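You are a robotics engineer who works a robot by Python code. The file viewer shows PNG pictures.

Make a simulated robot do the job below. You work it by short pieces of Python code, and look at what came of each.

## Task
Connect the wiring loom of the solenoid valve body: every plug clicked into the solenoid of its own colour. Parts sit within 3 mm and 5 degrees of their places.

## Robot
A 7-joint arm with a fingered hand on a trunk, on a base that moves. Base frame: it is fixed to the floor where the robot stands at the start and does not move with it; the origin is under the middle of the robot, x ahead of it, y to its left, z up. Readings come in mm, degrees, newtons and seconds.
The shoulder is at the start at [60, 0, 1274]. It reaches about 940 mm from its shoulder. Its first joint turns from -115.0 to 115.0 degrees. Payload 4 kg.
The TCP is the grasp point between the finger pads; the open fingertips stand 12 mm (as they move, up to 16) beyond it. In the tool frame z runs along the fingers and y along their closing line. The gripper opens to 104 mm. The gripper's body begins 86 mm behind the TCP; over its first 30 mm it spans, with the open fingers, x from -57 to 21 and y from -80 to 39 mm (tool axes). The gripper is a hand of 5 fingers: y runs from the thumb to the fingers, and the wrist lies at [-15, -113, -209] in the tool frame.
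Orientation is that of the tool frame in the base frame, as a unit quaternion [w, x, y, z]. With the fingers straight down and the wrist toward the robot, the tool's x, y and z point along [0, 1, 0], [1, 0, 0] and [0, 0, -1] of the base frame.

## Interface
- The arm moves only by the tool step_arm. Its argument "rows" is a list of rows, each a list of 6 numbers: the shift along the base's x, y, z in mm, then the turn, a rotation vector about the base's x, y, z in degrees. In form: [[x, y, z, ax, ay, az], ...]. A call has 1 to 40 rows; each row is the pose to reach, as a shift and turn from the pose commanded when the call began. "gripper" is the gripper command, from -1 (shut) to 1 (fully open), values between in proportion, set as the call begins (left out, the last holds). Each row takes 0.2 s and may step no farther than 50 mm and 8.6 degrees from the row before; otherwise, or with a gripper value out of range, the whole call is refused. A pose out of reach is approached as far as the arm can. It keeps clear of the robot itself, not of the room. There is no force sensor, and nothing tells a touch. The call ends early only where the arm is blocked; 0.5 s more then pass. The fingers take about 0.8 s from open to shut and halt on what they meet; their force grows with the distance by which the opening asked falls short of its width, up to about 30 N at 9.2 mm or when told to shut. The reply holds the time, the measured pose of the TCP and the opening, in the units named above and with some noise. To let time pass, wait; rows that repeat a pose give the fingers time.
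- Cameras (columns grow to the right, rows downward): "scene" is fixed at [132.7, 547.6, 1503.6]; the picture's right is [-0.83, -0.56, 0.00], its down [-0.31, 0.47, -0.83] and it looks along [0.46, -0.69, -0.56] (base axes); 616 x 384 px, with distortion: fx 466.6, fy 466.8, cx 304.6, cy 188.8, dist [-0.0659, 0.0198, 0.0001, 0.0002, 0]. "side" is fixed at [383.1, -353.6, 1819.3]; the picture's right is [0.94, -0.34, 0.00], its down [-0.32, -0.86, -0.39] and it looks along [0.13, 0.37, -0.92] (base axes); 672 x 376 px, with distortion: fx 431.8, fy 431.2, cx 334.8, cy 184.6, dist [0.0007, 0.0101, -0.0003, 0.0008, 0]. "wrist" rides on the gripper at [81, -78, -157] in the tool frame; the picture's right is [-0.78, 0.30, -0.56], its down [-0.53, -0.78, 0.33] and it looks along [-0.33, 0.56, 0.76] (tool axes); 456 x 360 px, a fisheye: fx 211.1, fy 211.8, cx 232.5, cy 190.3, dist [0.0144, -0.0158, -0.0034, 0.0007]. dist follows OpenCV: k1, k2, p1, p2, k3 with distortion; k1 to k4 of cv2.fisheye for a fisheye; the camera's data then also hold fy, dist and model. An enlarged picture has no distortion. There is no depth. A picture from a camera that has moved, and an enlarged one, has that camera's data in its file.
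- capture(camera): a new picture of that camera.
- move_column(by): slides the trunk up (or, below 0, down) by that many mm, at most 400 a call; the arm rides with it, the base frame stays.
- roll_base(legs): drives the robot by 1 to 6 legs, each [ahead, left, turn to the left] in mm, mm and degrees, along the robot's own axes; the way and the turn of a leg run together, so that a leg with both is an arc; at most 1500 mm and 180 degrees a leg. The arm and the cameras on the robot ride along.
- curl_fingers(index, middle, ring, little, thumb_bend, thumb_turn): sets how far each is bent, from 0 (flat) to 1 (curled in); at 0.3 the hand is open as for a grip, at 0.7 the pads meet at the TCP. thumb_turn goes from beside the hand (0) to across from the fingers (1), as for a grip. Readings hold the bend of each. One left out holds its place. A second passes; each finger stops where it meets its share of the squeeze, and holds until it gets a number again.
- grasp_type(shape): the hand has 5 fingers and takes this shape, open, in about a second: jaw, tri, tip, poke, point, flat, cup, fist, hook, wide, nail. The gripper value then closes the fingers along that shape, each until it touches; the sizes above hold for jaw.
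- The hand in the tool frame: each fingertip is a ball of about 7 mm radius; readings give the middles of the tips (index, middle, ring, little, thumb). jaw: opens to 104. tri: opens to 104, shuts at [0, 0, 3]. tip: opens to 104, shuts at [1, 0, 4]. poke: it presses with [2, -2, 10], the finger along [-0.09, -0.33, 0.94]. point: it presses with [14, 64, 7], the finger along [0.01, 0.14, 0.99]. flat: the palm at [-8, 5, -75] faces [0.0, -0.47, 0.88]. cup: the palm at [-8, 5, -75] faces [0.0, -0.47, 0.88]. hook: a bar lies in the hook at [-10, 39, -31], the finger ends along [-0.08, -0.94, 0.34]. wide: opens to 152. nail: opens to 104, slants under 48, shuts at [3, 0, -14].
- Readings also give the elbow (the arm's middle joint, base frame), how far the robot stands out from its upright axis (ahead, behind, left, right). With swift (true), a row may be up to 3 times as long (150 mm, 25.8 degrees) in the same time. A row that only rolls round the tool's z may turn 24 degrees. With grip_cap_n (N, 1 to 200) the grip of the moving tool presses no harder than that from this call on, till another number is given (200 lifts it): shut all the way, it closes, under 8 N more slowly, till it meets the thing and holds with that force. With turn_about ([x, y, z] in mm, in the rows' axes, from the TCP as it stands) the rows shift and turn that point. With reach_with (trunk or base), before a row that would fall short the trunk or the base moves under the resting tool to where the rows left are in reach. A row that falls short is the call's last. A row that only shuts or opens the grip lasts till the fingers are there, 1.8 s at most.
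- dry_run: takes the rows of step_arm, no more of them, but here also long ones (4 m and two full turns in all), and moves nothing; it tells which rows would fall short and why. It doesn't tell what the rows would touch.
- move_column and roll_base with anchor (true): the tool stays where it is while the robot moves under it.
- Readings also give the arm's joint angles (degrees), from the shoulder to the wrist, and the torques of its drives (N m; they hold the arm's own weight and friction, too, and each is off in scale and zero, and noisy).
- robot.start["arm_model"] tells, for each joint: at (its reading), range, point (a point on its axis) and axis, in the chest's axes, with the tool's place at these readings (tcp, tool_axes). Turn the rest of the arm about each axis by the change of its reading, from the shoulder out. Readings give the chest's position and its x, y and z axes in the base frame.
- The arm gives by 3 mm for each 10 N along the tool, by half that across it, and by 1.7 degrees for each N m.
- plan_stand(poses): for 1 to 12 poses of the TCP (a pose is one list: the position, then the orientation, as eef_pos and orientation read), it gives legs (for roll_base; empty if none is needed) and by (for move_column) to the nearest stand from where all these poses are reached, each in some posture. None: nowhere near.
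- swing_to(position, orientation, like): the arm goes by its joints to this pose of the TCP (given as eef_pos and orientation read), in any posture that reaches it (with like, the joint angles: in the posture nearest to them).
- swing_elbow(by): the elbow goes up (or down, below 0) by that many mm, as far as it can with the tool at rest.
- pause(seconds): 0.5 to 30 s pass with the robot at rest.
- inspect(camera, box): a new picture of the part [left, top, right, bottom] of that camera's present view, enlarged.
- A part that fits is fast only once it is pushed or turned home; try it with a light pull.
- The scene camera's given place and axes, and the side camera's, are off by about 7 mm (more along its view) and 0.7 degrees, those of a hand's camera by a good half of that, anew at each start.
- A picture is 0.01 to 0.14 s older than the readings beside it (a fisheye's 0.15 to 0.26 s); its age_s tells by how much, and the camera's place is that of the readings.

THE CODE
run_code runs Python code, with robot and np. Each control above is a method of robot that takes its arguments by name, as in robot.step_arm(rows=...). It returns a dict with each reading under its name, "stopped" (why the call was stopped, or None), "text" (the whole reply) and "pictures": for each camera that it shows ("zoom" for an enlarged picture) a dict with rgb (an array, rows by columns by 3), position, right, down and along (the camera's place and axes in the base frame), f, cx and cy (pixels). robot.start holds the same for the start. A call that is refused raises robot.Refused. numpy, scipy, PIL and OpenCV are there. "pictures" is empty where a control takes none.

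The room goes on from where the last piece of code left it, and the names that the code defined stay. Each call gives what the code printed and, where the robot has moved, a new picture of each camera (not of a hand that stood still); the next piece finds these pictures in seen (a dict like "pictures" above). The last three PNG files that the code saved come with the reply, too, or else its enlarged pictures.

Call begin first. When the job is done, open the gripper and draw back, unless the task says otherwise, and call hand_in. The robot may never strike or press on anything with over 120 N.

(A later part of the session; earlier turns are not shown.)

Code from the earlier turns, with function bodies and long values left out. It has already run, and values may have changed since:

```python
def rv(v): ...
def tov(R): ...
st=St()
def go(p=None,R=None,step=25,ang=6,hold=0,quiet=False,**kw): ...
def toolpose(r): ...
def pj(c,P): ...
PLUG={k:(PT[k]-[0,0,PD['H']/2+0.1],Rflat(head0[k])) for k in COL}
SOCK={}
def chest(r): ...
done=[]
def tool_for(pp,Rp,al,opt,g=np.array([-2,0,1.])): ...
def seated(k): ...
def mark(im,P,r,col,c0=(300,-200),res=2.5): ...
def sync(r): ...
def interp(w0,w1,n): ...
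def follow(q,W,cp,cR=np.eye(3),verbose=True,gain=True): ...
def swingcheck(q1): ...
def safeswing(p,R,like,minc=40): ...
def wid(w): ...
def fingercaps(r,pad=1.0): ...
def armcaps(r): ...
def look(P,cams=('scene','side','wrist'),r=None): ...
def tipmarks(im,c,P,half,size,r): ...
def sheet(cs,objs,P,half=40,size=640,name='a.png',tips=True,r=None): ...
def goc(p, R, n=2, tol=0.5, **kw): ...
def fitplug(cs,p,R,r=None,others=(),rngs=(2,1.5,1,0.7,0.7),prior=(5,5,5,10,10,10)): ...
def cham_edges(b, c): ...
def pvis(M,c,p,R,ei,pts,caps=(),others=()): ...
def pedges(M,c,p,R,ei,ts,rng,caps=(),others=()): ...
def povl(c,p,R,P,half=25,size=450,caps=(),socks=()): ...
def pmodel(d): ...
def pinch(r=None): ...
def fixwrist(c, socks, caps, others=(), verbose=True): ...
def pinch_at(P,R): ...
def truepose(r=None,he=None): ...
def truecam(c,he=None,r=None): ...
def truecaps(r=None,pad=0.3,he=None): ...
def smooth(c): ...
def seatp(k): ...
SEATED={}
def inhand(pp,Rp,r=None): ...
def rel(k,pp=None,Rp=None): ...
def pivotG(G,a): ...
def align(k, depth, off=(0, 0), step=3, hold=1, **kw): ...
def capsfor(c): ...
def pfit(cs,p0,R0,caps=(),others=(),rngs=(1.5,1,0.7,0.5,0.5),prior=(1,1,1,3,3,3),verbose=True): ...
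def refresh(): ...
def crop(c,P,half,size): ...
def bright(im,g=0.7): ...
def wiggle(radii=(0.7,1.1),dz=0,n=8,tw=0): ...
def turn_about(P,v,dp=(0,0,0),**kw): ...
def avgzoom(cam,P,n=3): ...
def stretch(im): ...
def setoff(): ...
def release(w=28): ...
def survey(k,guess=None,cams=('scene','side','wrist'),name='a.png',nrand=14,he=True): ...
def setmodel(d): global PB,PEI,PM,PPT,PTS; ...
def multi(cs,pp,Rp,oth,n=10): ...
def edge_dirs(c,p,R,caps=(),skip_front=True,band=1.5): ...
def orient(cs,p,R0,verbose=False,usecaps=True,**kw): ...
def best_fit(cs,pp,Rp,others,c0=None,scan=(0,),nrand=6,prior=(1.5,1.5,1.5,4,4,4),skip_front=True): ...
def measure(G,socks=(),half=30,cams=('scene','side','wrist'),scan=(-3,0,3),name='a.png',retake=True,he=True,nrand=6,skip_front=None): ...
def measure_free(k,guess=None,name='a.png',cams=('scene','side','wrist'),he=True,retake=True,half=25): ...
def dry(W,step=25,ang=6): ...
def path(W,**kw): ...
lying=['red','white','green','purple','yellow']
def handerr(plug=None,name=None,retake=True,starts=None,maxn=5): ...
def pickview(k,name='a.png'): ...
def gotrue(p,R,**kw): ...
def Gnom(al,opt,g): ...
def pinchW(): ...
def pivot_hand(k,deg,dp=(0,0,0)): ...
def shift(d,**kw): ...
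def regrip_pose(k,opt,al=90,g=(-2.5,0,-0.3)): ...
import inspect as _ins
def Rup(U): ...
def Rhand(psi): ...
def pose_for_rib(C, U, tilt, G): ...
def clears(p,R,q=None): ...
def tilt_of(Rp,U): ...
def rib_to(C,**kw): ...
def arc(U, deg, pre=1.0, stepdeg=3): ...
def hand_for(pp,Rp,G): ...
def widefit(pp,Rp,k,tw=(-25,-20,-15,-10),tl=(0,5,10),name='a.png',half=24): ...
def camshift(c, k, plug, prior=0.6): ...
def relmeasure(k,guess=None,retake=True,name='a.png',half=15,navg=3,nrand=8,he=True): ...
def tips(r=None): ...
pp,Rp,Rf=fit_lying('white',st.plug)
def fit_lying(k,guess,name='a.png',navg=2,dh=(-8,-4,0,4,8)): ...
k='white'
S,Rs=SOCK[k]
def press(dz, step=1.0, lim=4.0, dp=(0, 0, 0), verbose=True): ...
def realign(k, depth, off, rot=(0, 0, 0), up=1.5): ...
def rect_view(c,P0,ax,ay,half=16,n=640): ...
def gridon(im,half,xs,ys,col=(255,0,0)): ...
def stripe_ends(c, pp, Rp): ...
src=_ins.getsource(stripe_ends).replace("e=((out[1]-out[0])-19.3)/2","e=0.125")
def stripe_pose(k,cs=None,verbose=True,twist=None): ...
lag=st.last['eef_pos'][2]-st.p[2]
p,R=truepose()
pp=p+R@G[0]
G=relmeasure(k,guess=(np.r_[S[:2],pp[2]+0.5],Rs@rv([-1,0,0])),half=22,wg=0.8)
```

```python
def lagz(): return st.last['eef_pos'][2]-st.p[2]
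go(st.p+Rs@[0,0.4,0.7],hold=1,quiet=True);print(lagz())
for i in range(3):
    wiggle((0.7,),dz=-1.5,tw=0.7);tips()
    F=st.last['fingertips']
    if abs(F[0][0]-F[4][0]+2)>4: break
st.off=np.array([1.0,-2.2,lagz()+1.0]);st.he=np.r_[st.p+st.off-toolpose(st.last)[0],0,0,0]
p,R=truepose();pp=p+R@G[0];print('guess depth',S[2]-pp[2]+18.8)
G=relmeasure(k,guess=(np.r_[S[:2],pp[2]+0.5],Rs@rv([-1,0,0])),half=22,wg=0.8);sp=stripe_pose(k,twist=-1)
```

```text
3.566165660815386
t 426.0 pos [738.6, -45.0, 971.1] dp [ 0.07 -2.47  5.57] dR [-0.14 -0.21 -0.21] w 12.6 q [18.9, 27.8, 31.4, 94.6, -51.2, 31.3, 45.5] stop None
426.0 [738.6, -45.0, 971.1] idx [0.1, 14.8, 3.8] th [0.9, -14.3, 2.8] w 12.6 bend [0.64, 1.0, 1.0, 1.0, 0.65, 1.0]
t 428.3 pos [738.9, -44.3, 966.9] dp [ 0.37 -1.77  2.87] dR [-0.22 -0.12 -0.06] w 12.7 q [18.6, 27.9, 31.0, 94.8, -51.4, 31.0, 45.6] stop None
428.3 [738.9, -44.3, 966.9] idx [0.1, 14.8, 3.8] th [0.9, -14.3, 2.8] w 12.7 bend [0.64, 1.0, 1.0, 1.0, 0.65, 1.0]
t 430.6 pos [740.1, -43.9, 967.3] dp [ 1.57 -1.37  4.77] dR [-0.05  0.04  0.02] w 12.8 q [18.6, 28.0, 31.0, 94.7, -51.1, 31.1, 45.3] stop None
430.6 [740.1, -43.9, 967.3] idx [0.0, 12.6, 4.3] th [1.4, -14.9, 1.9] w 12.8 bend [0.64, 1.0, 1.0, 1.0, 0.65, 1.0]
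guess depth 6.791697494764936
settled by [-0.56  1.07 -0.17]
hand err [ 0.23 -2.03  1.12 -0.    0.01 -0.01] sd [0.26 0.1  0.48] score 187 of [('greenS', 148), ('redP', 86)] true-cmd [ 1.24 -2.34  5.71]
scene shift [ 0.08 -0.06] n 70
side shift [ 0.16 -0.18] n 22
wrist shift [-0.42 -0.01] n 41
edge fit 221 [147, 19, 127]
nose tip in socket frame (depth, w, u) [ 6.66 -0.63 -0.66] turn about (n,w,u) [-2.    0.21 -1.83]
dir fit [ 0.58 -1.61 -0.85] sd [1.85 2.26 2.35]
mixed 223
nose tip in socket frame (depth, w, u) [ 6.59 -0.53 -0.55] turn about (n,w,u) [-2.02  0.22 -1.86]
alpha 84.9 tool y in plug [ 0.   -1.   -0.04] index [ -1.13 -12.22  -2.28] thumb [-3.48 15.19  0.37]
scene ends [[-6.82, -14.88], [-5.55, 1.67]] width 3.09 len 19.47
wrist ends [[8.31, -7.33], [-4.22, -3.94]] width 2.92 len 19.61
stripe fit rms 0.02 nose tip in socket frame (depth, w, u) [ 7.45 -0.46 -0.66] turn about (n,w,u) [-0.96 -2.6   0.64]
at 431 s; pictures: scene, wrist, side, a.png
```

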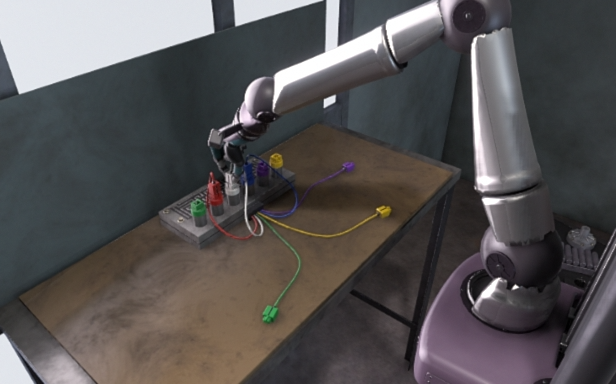

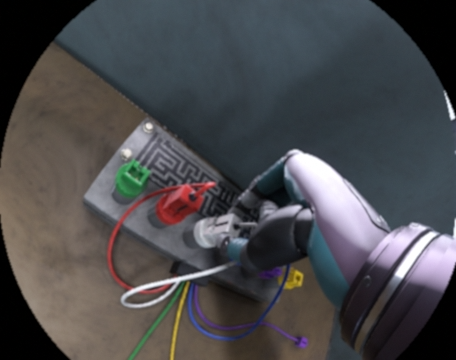

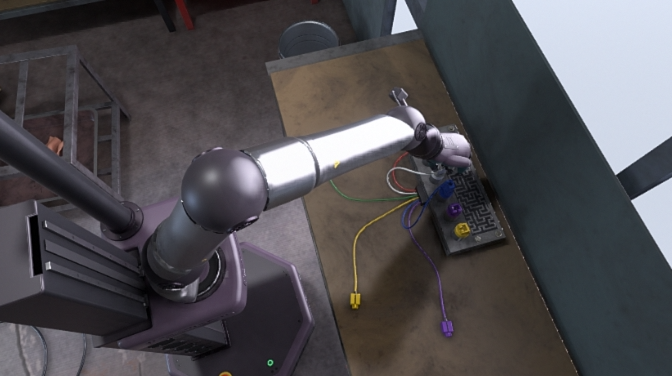

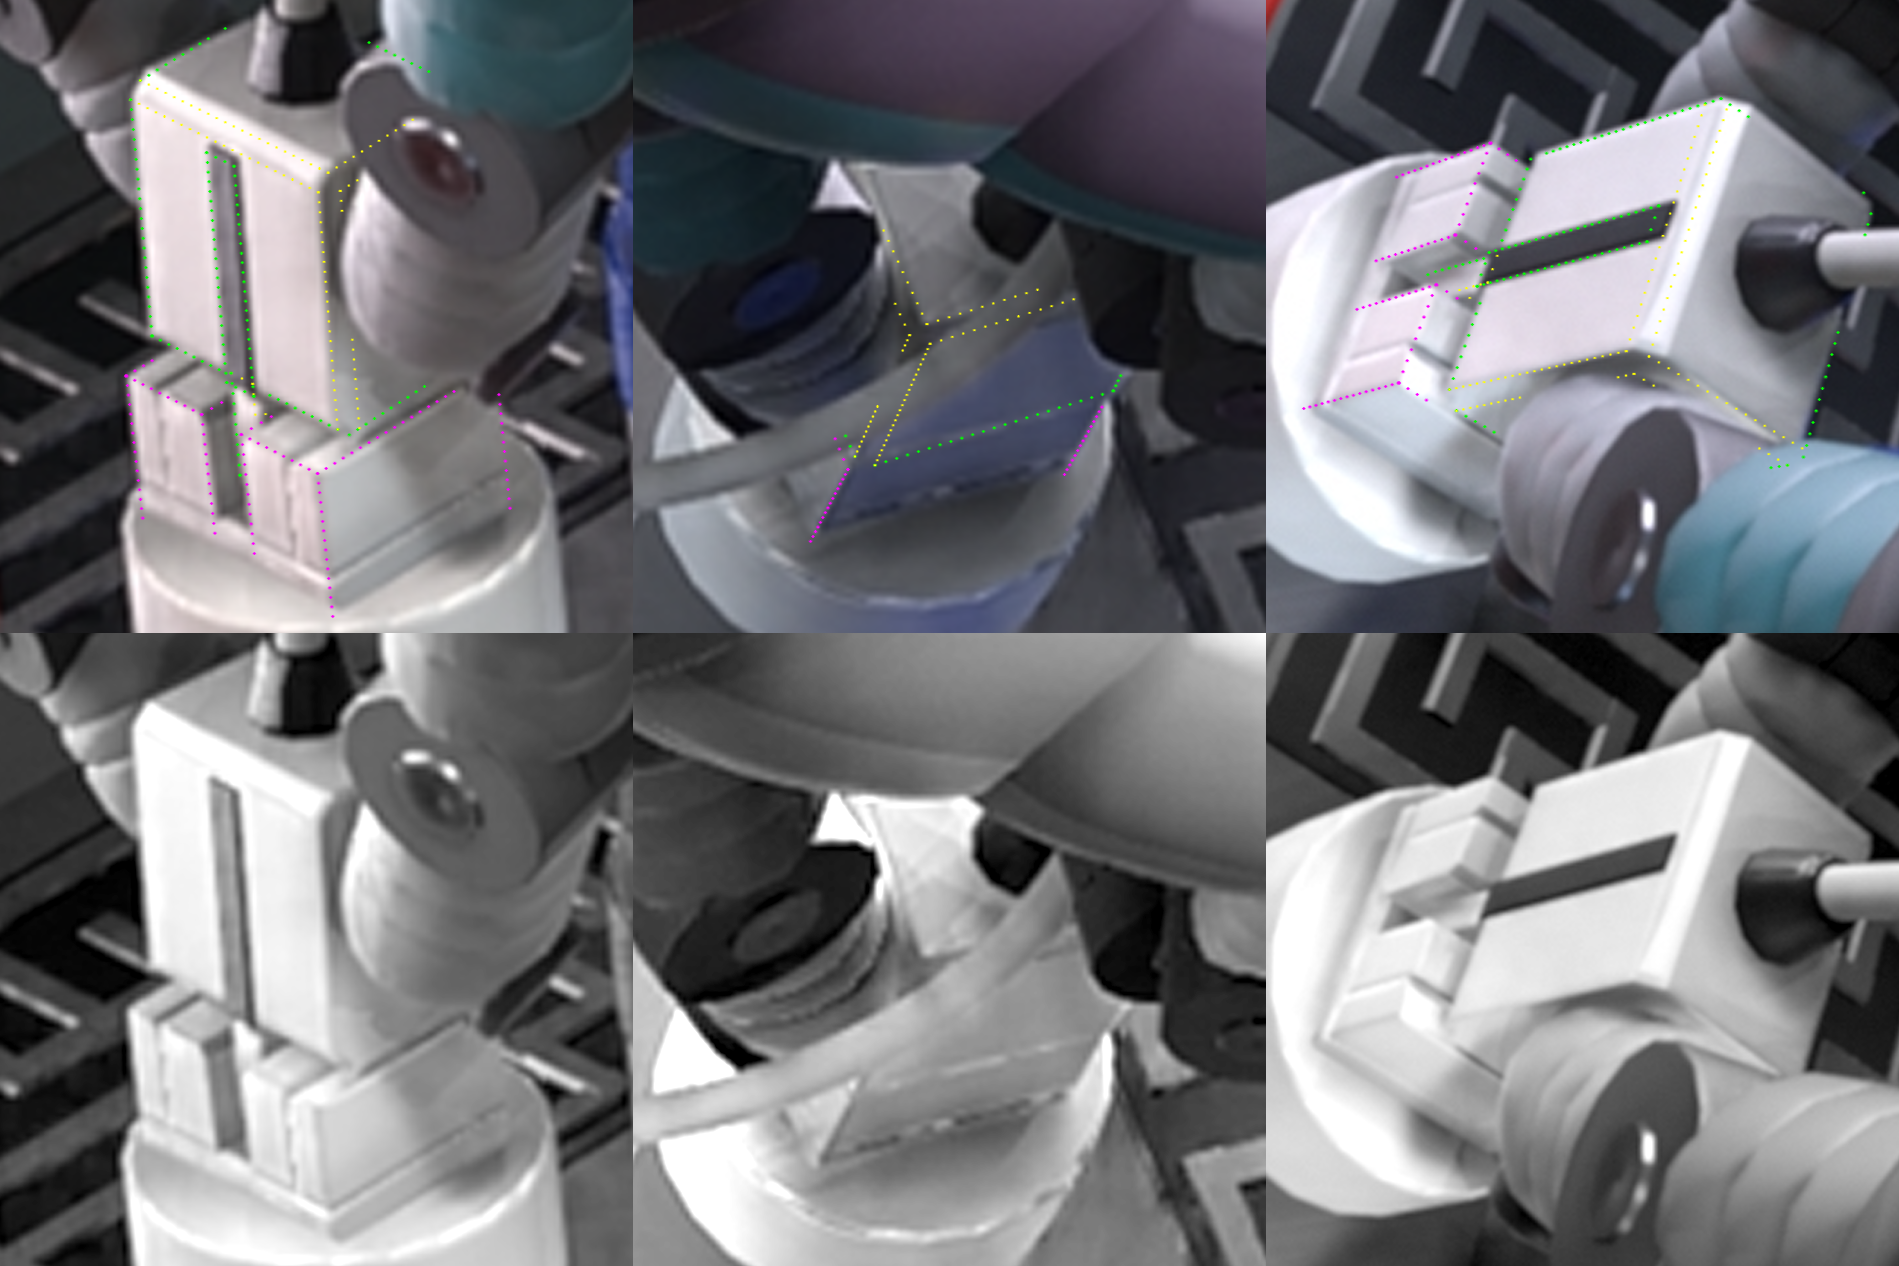

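```python
go(st.p+Rs@[0,0.2,0.9],hold=1,quiet=True,gripper=-1,grip_cap_n=18);tips()
for i in range(3):
    wiggle((0.6,),dz=-1.7,tw=0.5);tips()
    F=st.last['fingertips']
    if abs(F[0][0]-F[4][0]+1.5)>4: break
st.off=np.array([1.0,-2.2,lagz()+1.0]);st.he=np.r_[st.p+st.off-toolpose(st.last)[0],0,0,0]
G=relmeasure(k,guess=(seated(k)[0],Rs@rv([-1,-1,0])),half=22,wg=0.8);sp=stripe_pose(k,twist=-1)
```

```text
431.3 [739.1, -42.2, 966.8] idx [0.9, 13.1, 4.3] th [-0.9, -14.0, 3.7] w 12.8 bend [0.65, 1.0, 1.0, 1.0, 0.65, 1.0]
t 433.6 pos [739.3, -42.3, 965.5] dp [ 0.91 -0.69  4.67] dR [ 0.19 -0.06 -0.13] w 13.9 q [19.8, 28.4, 32.7, 94.8, -52.7, 31.3, 46.5] stop None
433.6 [739.3, -42.3, 965.5] idx [1.8, 13.0, 4.2] th [1.3, -15.2, 1.9] w 13.9 bend [0.65, 1.0, 1.0, 1.0, 0.64, 1.0]
t 436.0 pos [739.4, -42.5, 965.4] dp [ 1.01 -0.89  6.27] dR [ 0.1  -0.12  0.19] w 13.2 q [19.8, 28.5, 32.6, 94.7, -52.6, 31.3, 46.2] stop None
436.0 [739.4, -42.5, 965.4] idx [1.8, 13.0, 4.2] th [1.8, -14.6, 3.4] w 13.2 bend [0.65, 1.0, 1.0, 1.0, 0.64, 1.0]
t 438.3 pos [739.1, -42.7, 965.0] dp [ 0.71 -1.09  7.57] dR [-0.3  -0.03  0.1 ] w 13.5 q [19.3, 28.5, 32.2, 94.7, -52.9, 31.4, 46.6] stop None
438.3 [739.1, -42.7, 965.0] idx [1.8, 13.0, 4.2] th [3.0, -15.5, 2.8] w 13.5 bend [0.65, 1.0, 1.0, 1.0, 0.64, 1.0]
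settled by [-0.07  0.17  0.88]
hand err [ 0.97 -1.81  0.08 -0.02  0.02  0.01] sd [0.26 0.1  0.48] score 186 of [('greenS', 146), ('redP', 86)] true-cmd [ 1.61 -2.73  8.53]
scene shift [ 0.1  -0.05] n 54
side shift [0.08 0.02] n 14
wrist shift [-0.25  0.12] n 39
edge fit 228 [148, 22, 125]
nose tip in socket frame (depth, w, u) [ 7.13 -0.52 -0.33] turn about (n,w,u) [-3.03  0.99 -1.52]
dir fit [ 0.35  0.79 -0.96] sd [1.59 2.04 2.18]
mixed 226
nose tip in socket frame (depth, w, u) [ 7.17 -0.58 -0.37] turn about (n,w,u) [-3.05  0.97 -1.52]
alpha 85.4 tool y in plug [-0.   -1.   -0.05] index [  0.55 -12.68  -0.58] thumb [-0.65 15.71  2.26]
scene ends [[-7.35, -13.31], [-5.63, 2.8]] width 3.09 len 19.60
wrist ends [[6.61, -7.29], [-5.08, -3.76]] width 2.95 len 19.47
stripe fit rms 0.01 nose tip in socket frame (depth, w, u) [ 8.   -0.35 -0.63] turn about (n,w,u) [-1.    0.23 -0.38]
at 438 s; pictures: scene, wrist, side, a.png
```

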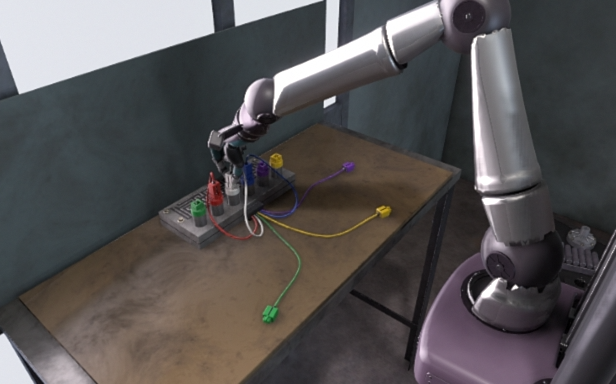

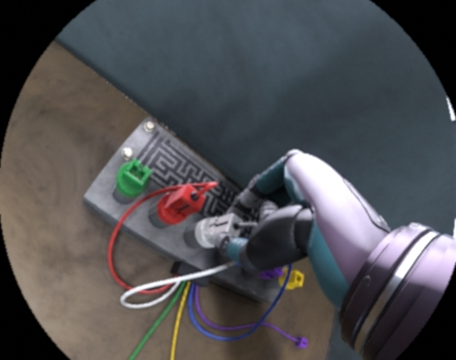

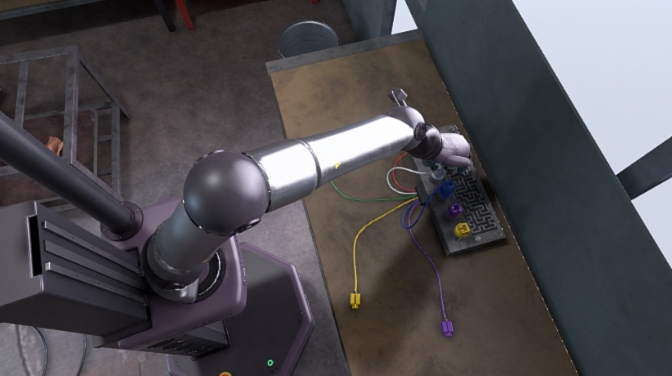

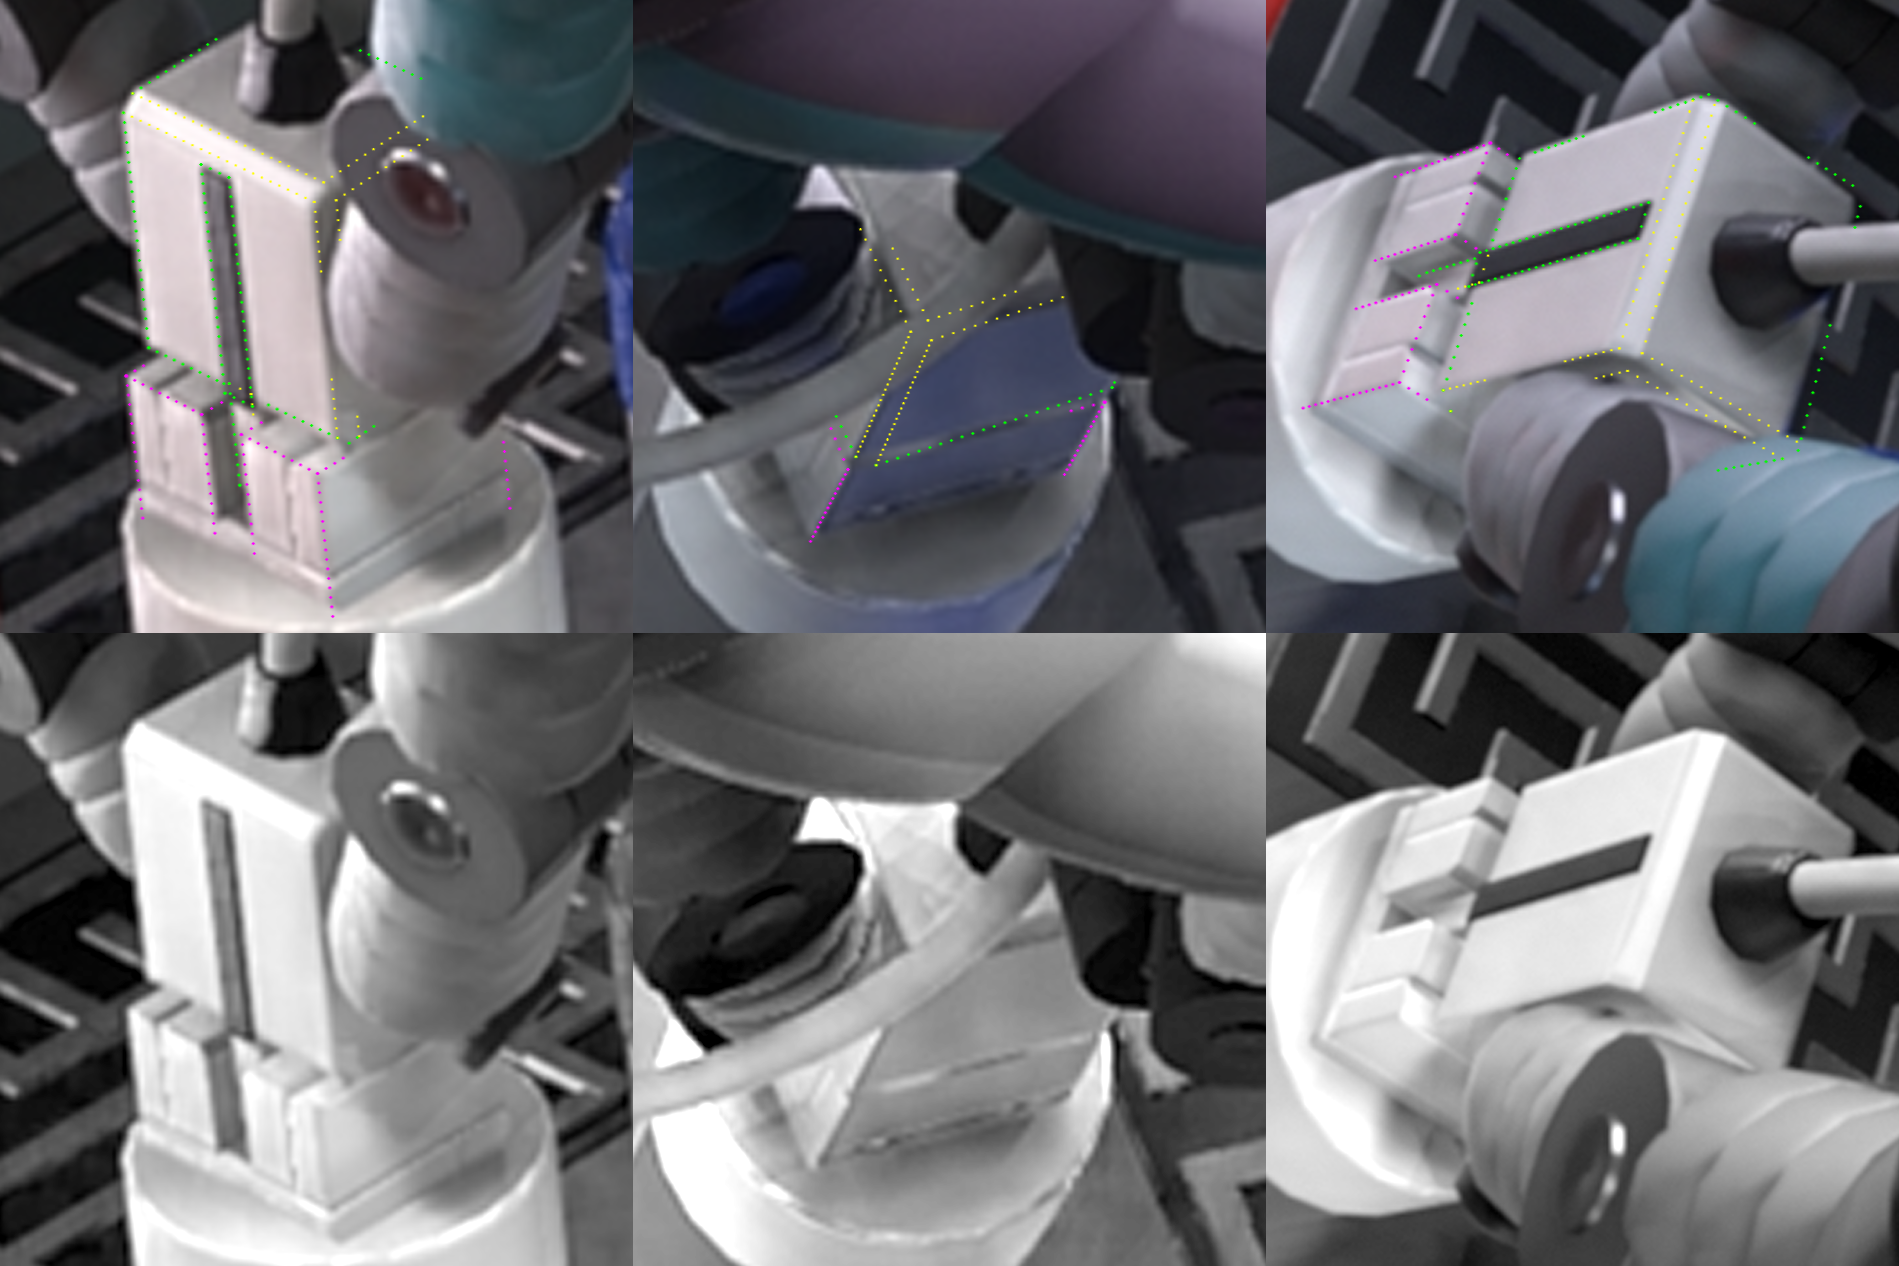

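```python
go(st.p+[0,0,7.0],step=1.5,hold=2);tips()
release(27)
st.off=np.array([1.2,-2.8,0.6]);st.he=np.r_[st.p+st.off-toolpose(st.last)[0],0,0,0]
G=relmeasure(k,guess=(seated(k)[0],Rs),half=22,wg=0.8);sp=stripe_pose(k)
```

```text
t 439.8 pos [738.3, -43.4, 968.0] dp [-0.09 -1.79  3.57] dR [-0.29  0.3   0.09] w 13.3 q [19.5, 28.3, 32.5, 94.6, -52.2, 31.9, 45.8] stop None
439.8 [738.3, -43.4, 968.0] idx [1.8, 13.0, 4.2] th [4.4, -15.3, 2.4] w 13.3 bend [0.65, 1.0, 1.0, 1.0, 0.64, 1.0]
soft [0.4, 14.8, 4.0] [0.7, -15.8, 4.3] 12.0
open [-0.3, 20.1, 5.0] [0.5, -20.6, 3.1] 27.5
settled by [-1.06  0.98  0.78]
hand err [ 1.59 -1.64 -0.16 -0.02  0.01 -0.01] sd [0.26 0.1  0.47] score 188 of [('greenS', 150), ('redP', 86)] true-cmd [ 1.04 -2.45  0.98]
scene shift [ 0.13 -0.07] n 56
side shift [0.08 0.05] n 14
wrist shift [-0.31  0.01] n 40
edge fit 245 [150, 35, 145]
nose tip in socket frame (depth, w, u) [6.74 0.43 0.12] turn about (n,w,u) [ 0.63  0.46 -0.57]
dir fit [ 2.74  0.28 -0.23] sd [0.47 0.62 0.72]
mixed 235
nose tip in socket frame (depth, w, u) [6.85 0.59 0.04] turn about (n,w,u) [ 2.23  0.3  -0.28]
alpha 84.8 tool y in plug [-0.02 -1.    0.04] index [  1.72 -20.01  -1.32] thumb [ 0.67 20.72 -1.84]
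scene ends [[-7.44, -13.36], [-5.65, 2.74]] width 3.24 len 19.63
wrist ends [[6.67, -7.38], [-4.99, -3.85]] width 3.05 len 19.50
stripe fit rms 0.02 nose tip in socket frame (depth, w, u) [ 8.01 -0.02 -0.74] turn about (n,w,u) [ 2.23  0.45 -0.25]
at 447 s; pictures: scene, wrist, side, a.png
```

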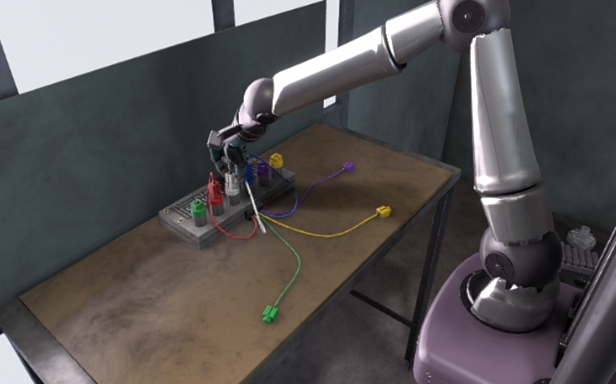

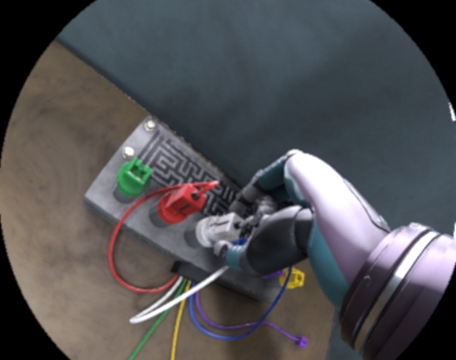

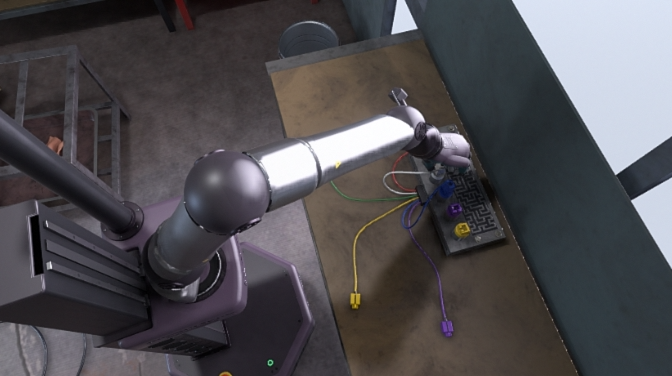

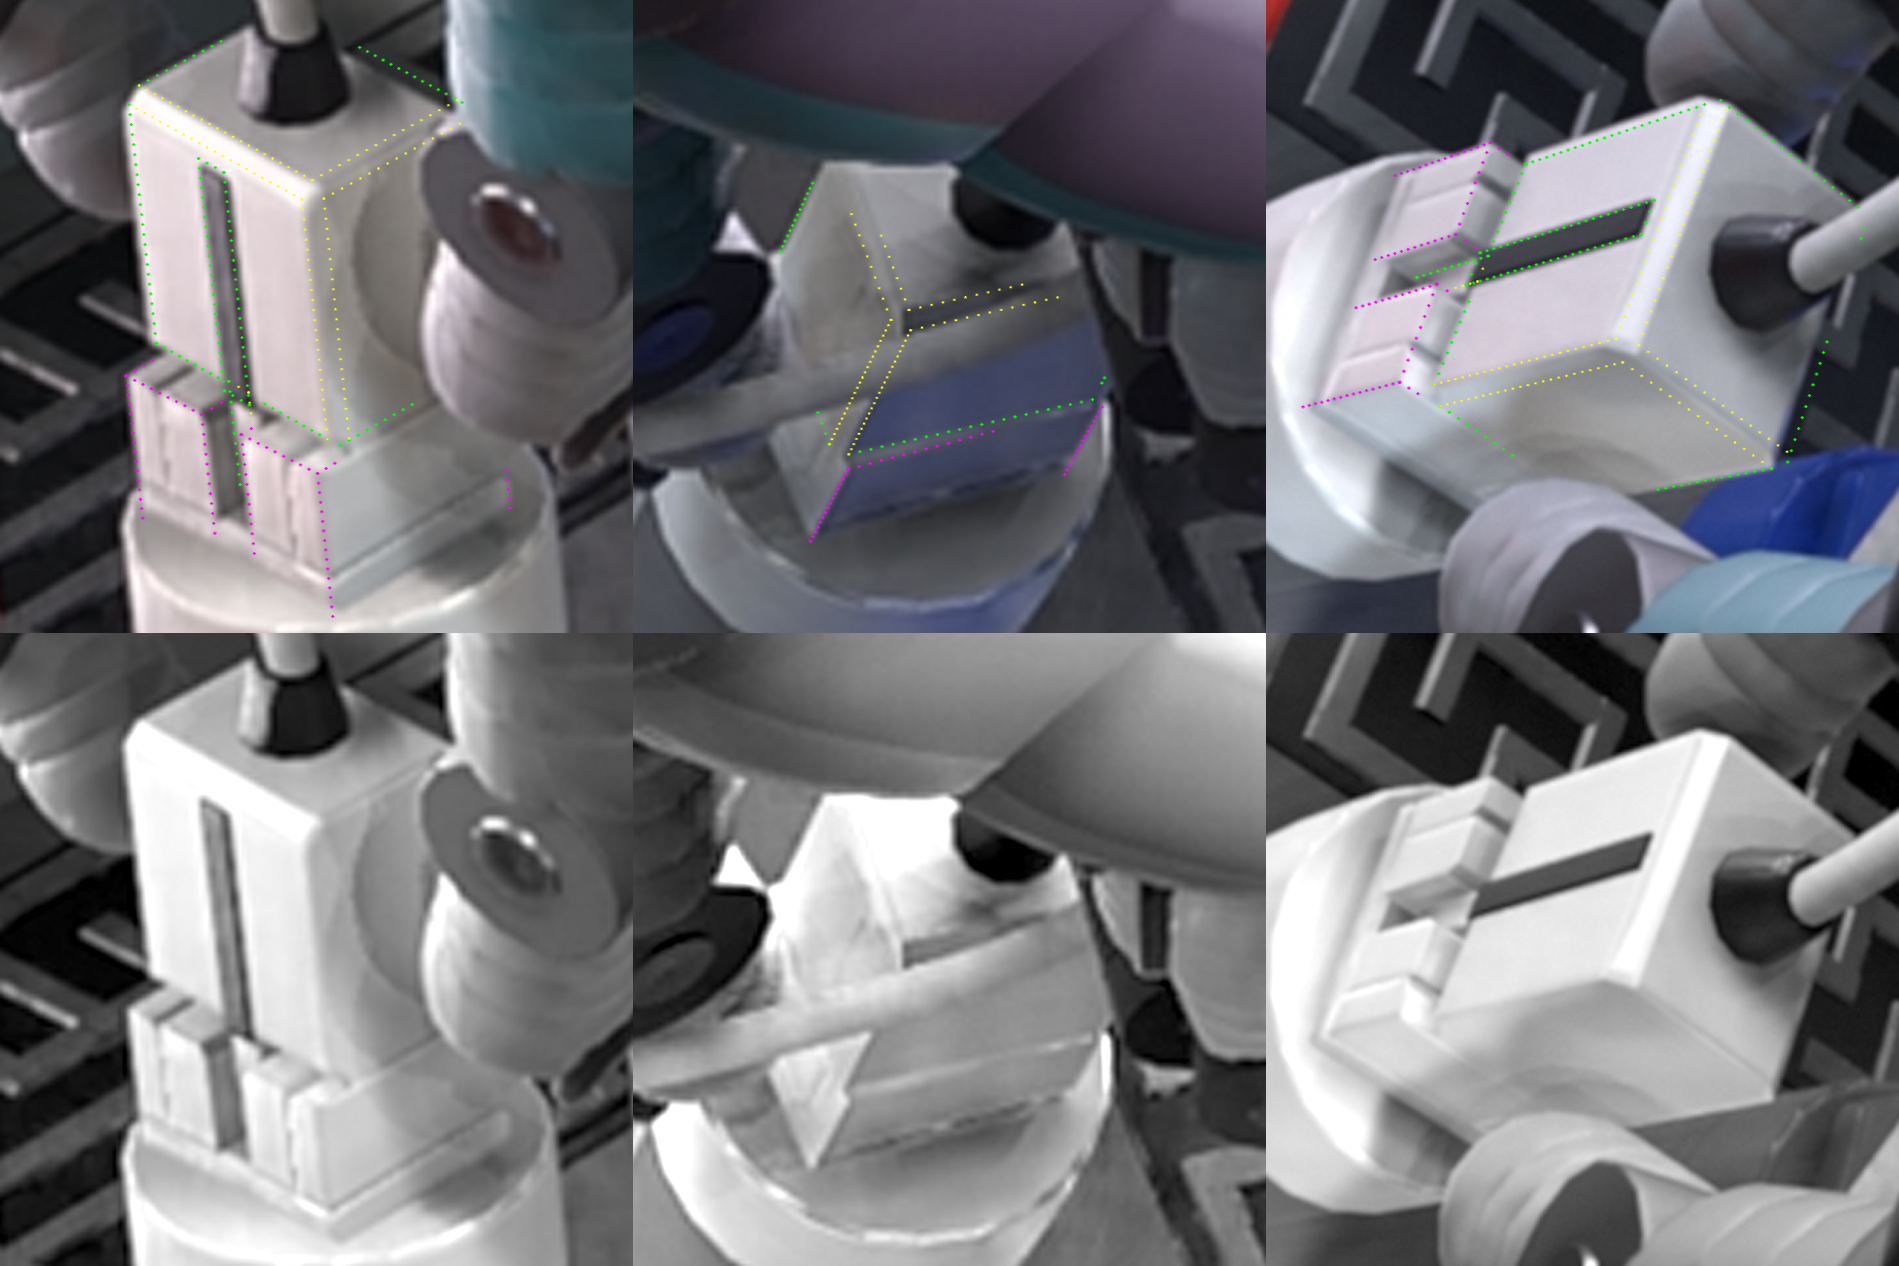

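```python
SEATED['white']=(S+[0,0,11.1],Rs@rv([1.8,0.3,-0.3]));done.append('white')
go(gripper=wid(31),hold=2,quiet=True)
go(st.p+[0,0,45],step=8,hold=0);go(st.p+[0,0,40],step=15,hold=1)
k='green'
PLUG[k]=fit_lying(k,PLUG[k],dh=(0,))
g=np.array([-4.0,0,0.8]);pk=tool_for(*PLUG[k],38,'B',g)
cp,cR=chest(st.last)
W=[(np.array([600,60,1040.]),Rhand(10)),(pk[0]+[0,0,70],pk[1]),pk]
follow(st.last['joint angles'],[(st.p,st.R)]+W,cp,cR);dry(W)
```

```text
t 449.3 pos [738.5, -43.6, 1007.9] dp [ 0.11 -1.99 -1.53] dR [-0.37  0.22  0.01] w 31.1 q [22.2, 25.5, 36.1, 91.4, -45.8, 37.0, 38.9] stop None
t 450.4 pos [739.5, -42.7, 1048.6] dp [ 1.11 -1.09 -0.83] dR [-0.37  0.22  0.01] w 31.1 q [23.7, 23.4, 38.5, 87.4, -41.0, 42.0, 33.6] stop None
score 208.77847461260424 [282] [496.9  137.15 869.8 ] heading 103.61884433526478 [[-0.24  0.97  0.  ]
 [-0.97 -0.24 -0.  ]
 [-0.   -0.    1.  ]]
[ 600.   60. 1040.] [ 13.   2.  29. 110.  -9.  31.  13.] clear (78.2, 'red', 5) margin 20 maxstep 3
[499. 131. 943.] [  7.   7.  16. 136.  96.  32. -78.] clear (78.6, 'table', 15) margin 16 maxstep 11
[499. 131. 873.] [   1.   22.   10.  137.  119.   35. -106.] clear (8.6, 'table', 15) margin 15 maxstep 11
every row is in reach
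fingertips at the last pose, as now bent (base frame): [[520.0, 138.0, 871.0], [504.0, 94.0, 905.0], [505.0, 75.0, 902.0], [508.0, 62.0, 899.0], [477.0, 126.0, 871.0]]
at 450 s; pictures: scene, wrist, side, a.png
```

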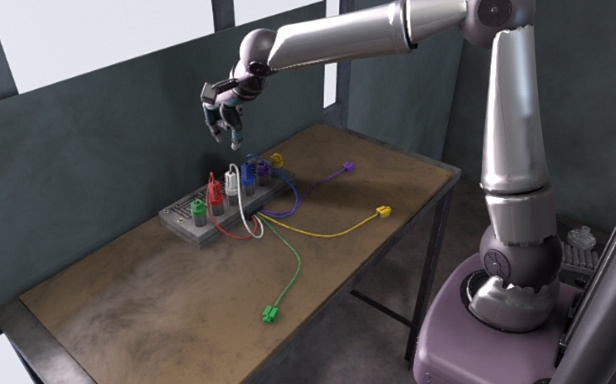

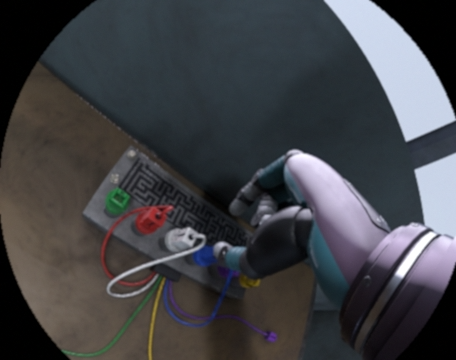

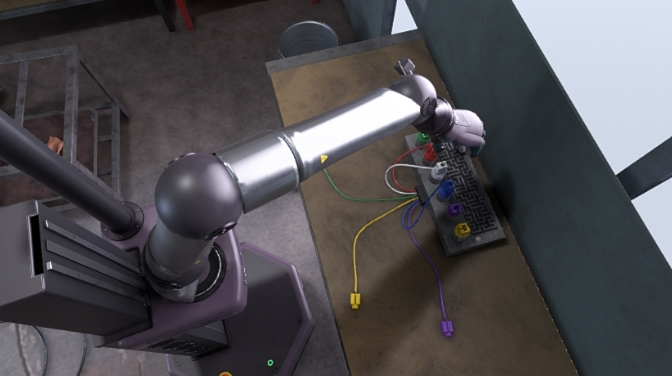

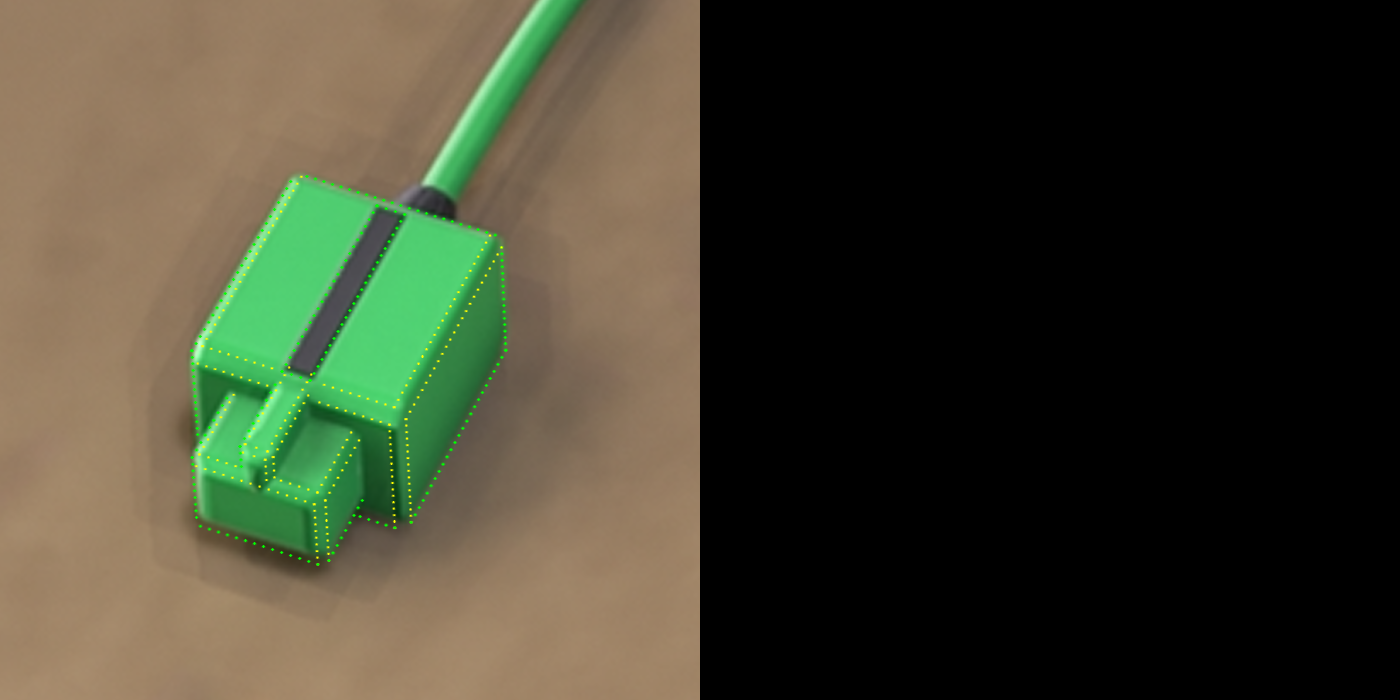

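```python
PLUG[k]=(np.array([497.3,136.9,869.8]),Rf(103.7));pk=tool_for(*PLUG[k],38,'B',g)
go(gripper=wid(33),hold=1,quiet=True)
path([(np.array([640,30,1060.]),Rhand(5)),(np.array([560,100,1000.]),Rhand(14)),(pk[0]+[0,0,70],pk[1])],step=25,ang=5)
st.off=np.array([1.5,-2,0.]);go(pk[0]-st.off+[0,0,22],pk[1],step=12,hold=2)
st.he=np.r_[st.p+st.off-toolpose(st.last)[0],0,0,0]
G=pickview(k);setoff()
```

```text
t 452.7 pos [640.7, 29.7, 1058.6] dp [ 0.7 -0.3 -1.4] dR [-0.32 -0.01  0.11] w 33.1 q [35.3, 8.5, 51.6, 102.7, -20.5, 36.6, 21.3] stop None
t 454.2 pos [560.4, 98.0, 998.8] dp [ 0.4 -2.  -1.2] dR [-0.41  0.03  0.22] w 33.1 q [31.1, 1.6, 55.6, 118.3, -17.7, 25.4, 23.6] stop None
t 456.4 pos [500.4, 128.5, 942.8] dp [ 0.6  -2.37 -0.45] dR [-0.25 -0.24 -0.12] w 33.1 q [50.2, 14.1, 62.2, 135.7, 93.3, 21.5, -79.5] stop None
t 457.9 pos [498.8, 130.1, 894.2] dp [ 0.5  -2.77 -1.05] dR [-0.27 -0.09 -0.06] w 33.1 q [36.5, 24.2, 48.8, 137.4, 119.7, 20.9, -112.2] stop None
settled by [-0.09 -0.17  1.91]
hand err [ 1.58  1.62  0.12  0.04  0.06 -0.09] sd [0.16 0.21 0.53] score 351 of [('greenL', 217), ('greenS', 173), ('redP', 112)] true-cmd [ 1.99 -1.32  0.97]
alpha 37.8 tool y in plug [-0. -1.  0.] index [ -2.2  -24.45  24.84] thumb [-4.13 22.95 24.54]
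offset true - commanded [ 1.99 -1.32  0.97]
at 458 s; pictures: scene, wrist, side, a.png
```

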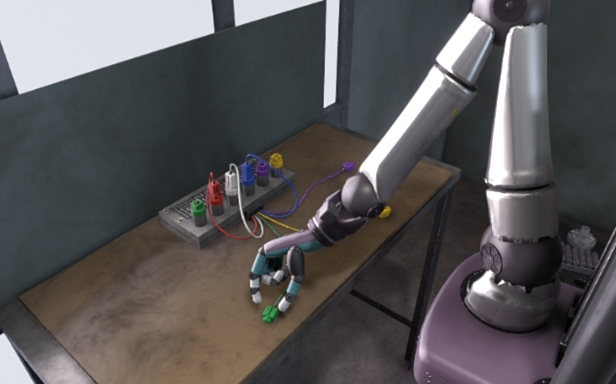

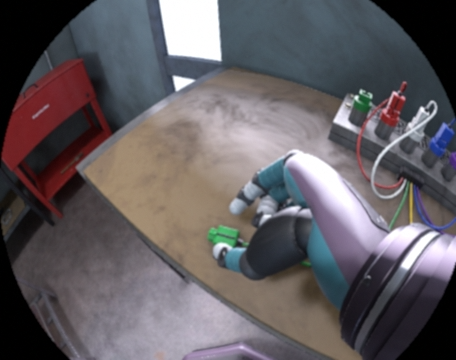

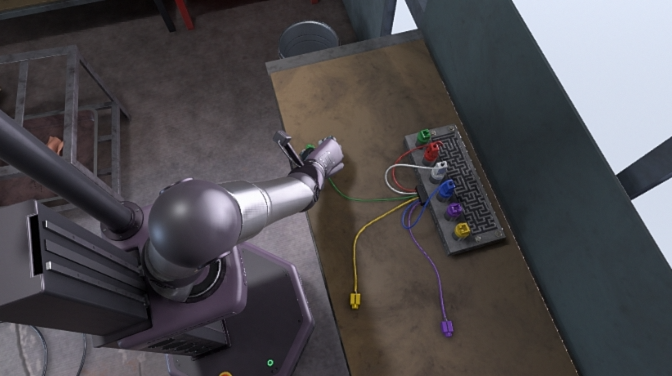

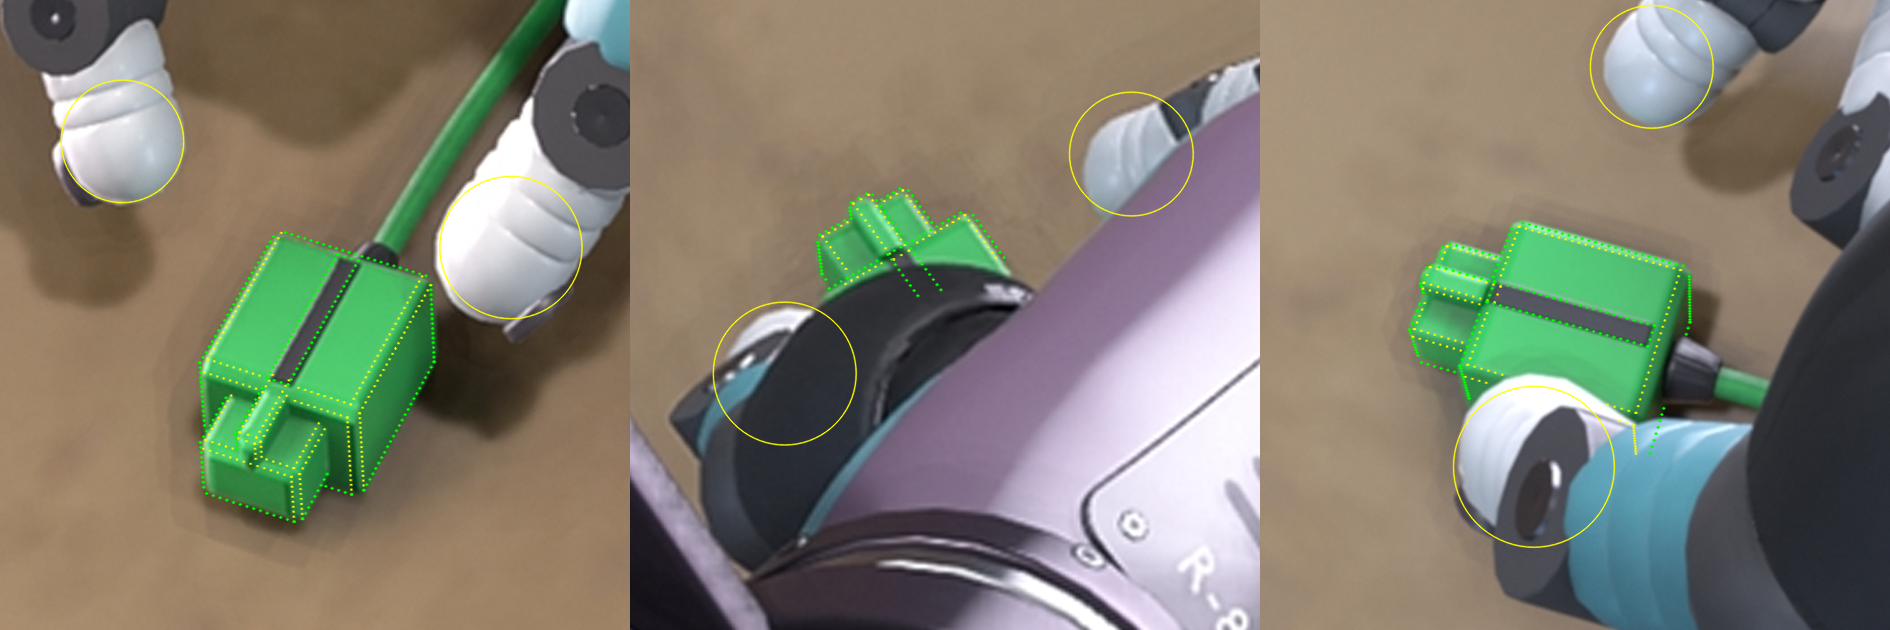

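```python
st.off=np.array([1.9,-1.7,0.3])
go(pk[0]-st.off+[0,0,8],step=6,hold=0)
go(pk[0]-st.off+[0,0,-0.3],step=2,hold=2)
st.he=np.r_[st.p+st.off-toolpose(st.last)[0],0,0,0]
G=pickview(k,'b.png')
go(gripper=-1,grip_cap_n=9,hold=6);tips()
lying.remove(k)
go(st.p+[0,0,15]-PLUG[k][1][:,0]*3,step=4,hold=2);tips()
st.he=np.r_[st.p+st.off-toolpose(st.last)[0],0,0,0]
G=measure(Gnom(38,'B',(-4,0,1.3)),he=False,scan=(-3,0,3),half=30)
```

```text
t 459.0 pos [497.5, 132.2, 879.9] dp [-0.4  -0.37 -1.05] dR [-0.27 -0.09 -0.06] w 33.1 q [33.2, 27.1, 45.4, 137.6, 126.1, 22.1, -120.2] stop None
t 460.5 pos [496.7, 130.0, 873.4] dp [-1.2  -2.57  0.75] dR [-0.24 -0.11  0.02] w 33.7 q [31.5, 28.3, 43.4, 137.5, 127.7, 23.0, -122.7] stop None
settled by [ 2.21 -0.15  0.88]
hand err [ 0.61  0.86  0.27  0.04  0.11 -0.13] sd [0.19 0.19 0.49] score 287 of [('greenL', 254), ('greenS', 160)] true-cmd [ 1.63 -1.86  1.89]
alpha 37.9 tool y in plug [-0. -1. -0.] index [ -2.78 -23.5    3.13] thumb [-4.01 23.5   2.52]
t 462.6 pos [496.8, 130.3, 873.6] dp [-1.1  -2.27  0.95] dR [-0.14 -0.33 -0.06] w 12.6 q [31.4, 28.3, 43.2, 137.5, 128.0, 23.3, -123.0] stop None
462.6 [496.8, 130.3, 873.6] idx [0.8, 12.7, 4.8] th [1.3, -16.3, 2.5] w 12.6 bend [0.64, 0.98, 1.0, 1.0, 0.64, 1.0]
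t 464.0 pos [499.1, 128.9, 887.9] dp [ 0.49 -0.75  0.25] dR [-0.16 -0.13 -0.16] w 14.8 q [35.9, 25.9, 47.6, 137.4, 122.2, 21.2, -116.1] stop None
464.0 [499.1, 128.9, 887.9] idx [1.4, 14.1, 3.9] th [1.3, -16.3, 2.5] w 14.8 bend [0.64, 0.99, 1.0, 1.0, 0.63, 1.0]
settled by [ 0.01 -1.91  0.91]
edge score 407 -> 397 [173, 183, 141] dir-fit change [ 1.14 -5.79  1.92] sd [1.96 2.09 0.73] rms 1.04
alpha 39.1 tool y in plug [-0.02 -1.   -0.02] index [ -4.03 -14.47   1.15] thumb [-4.33 15.91  2.77]
at 464 s; pictures: scene, wrist, side, b.png, a.png
```

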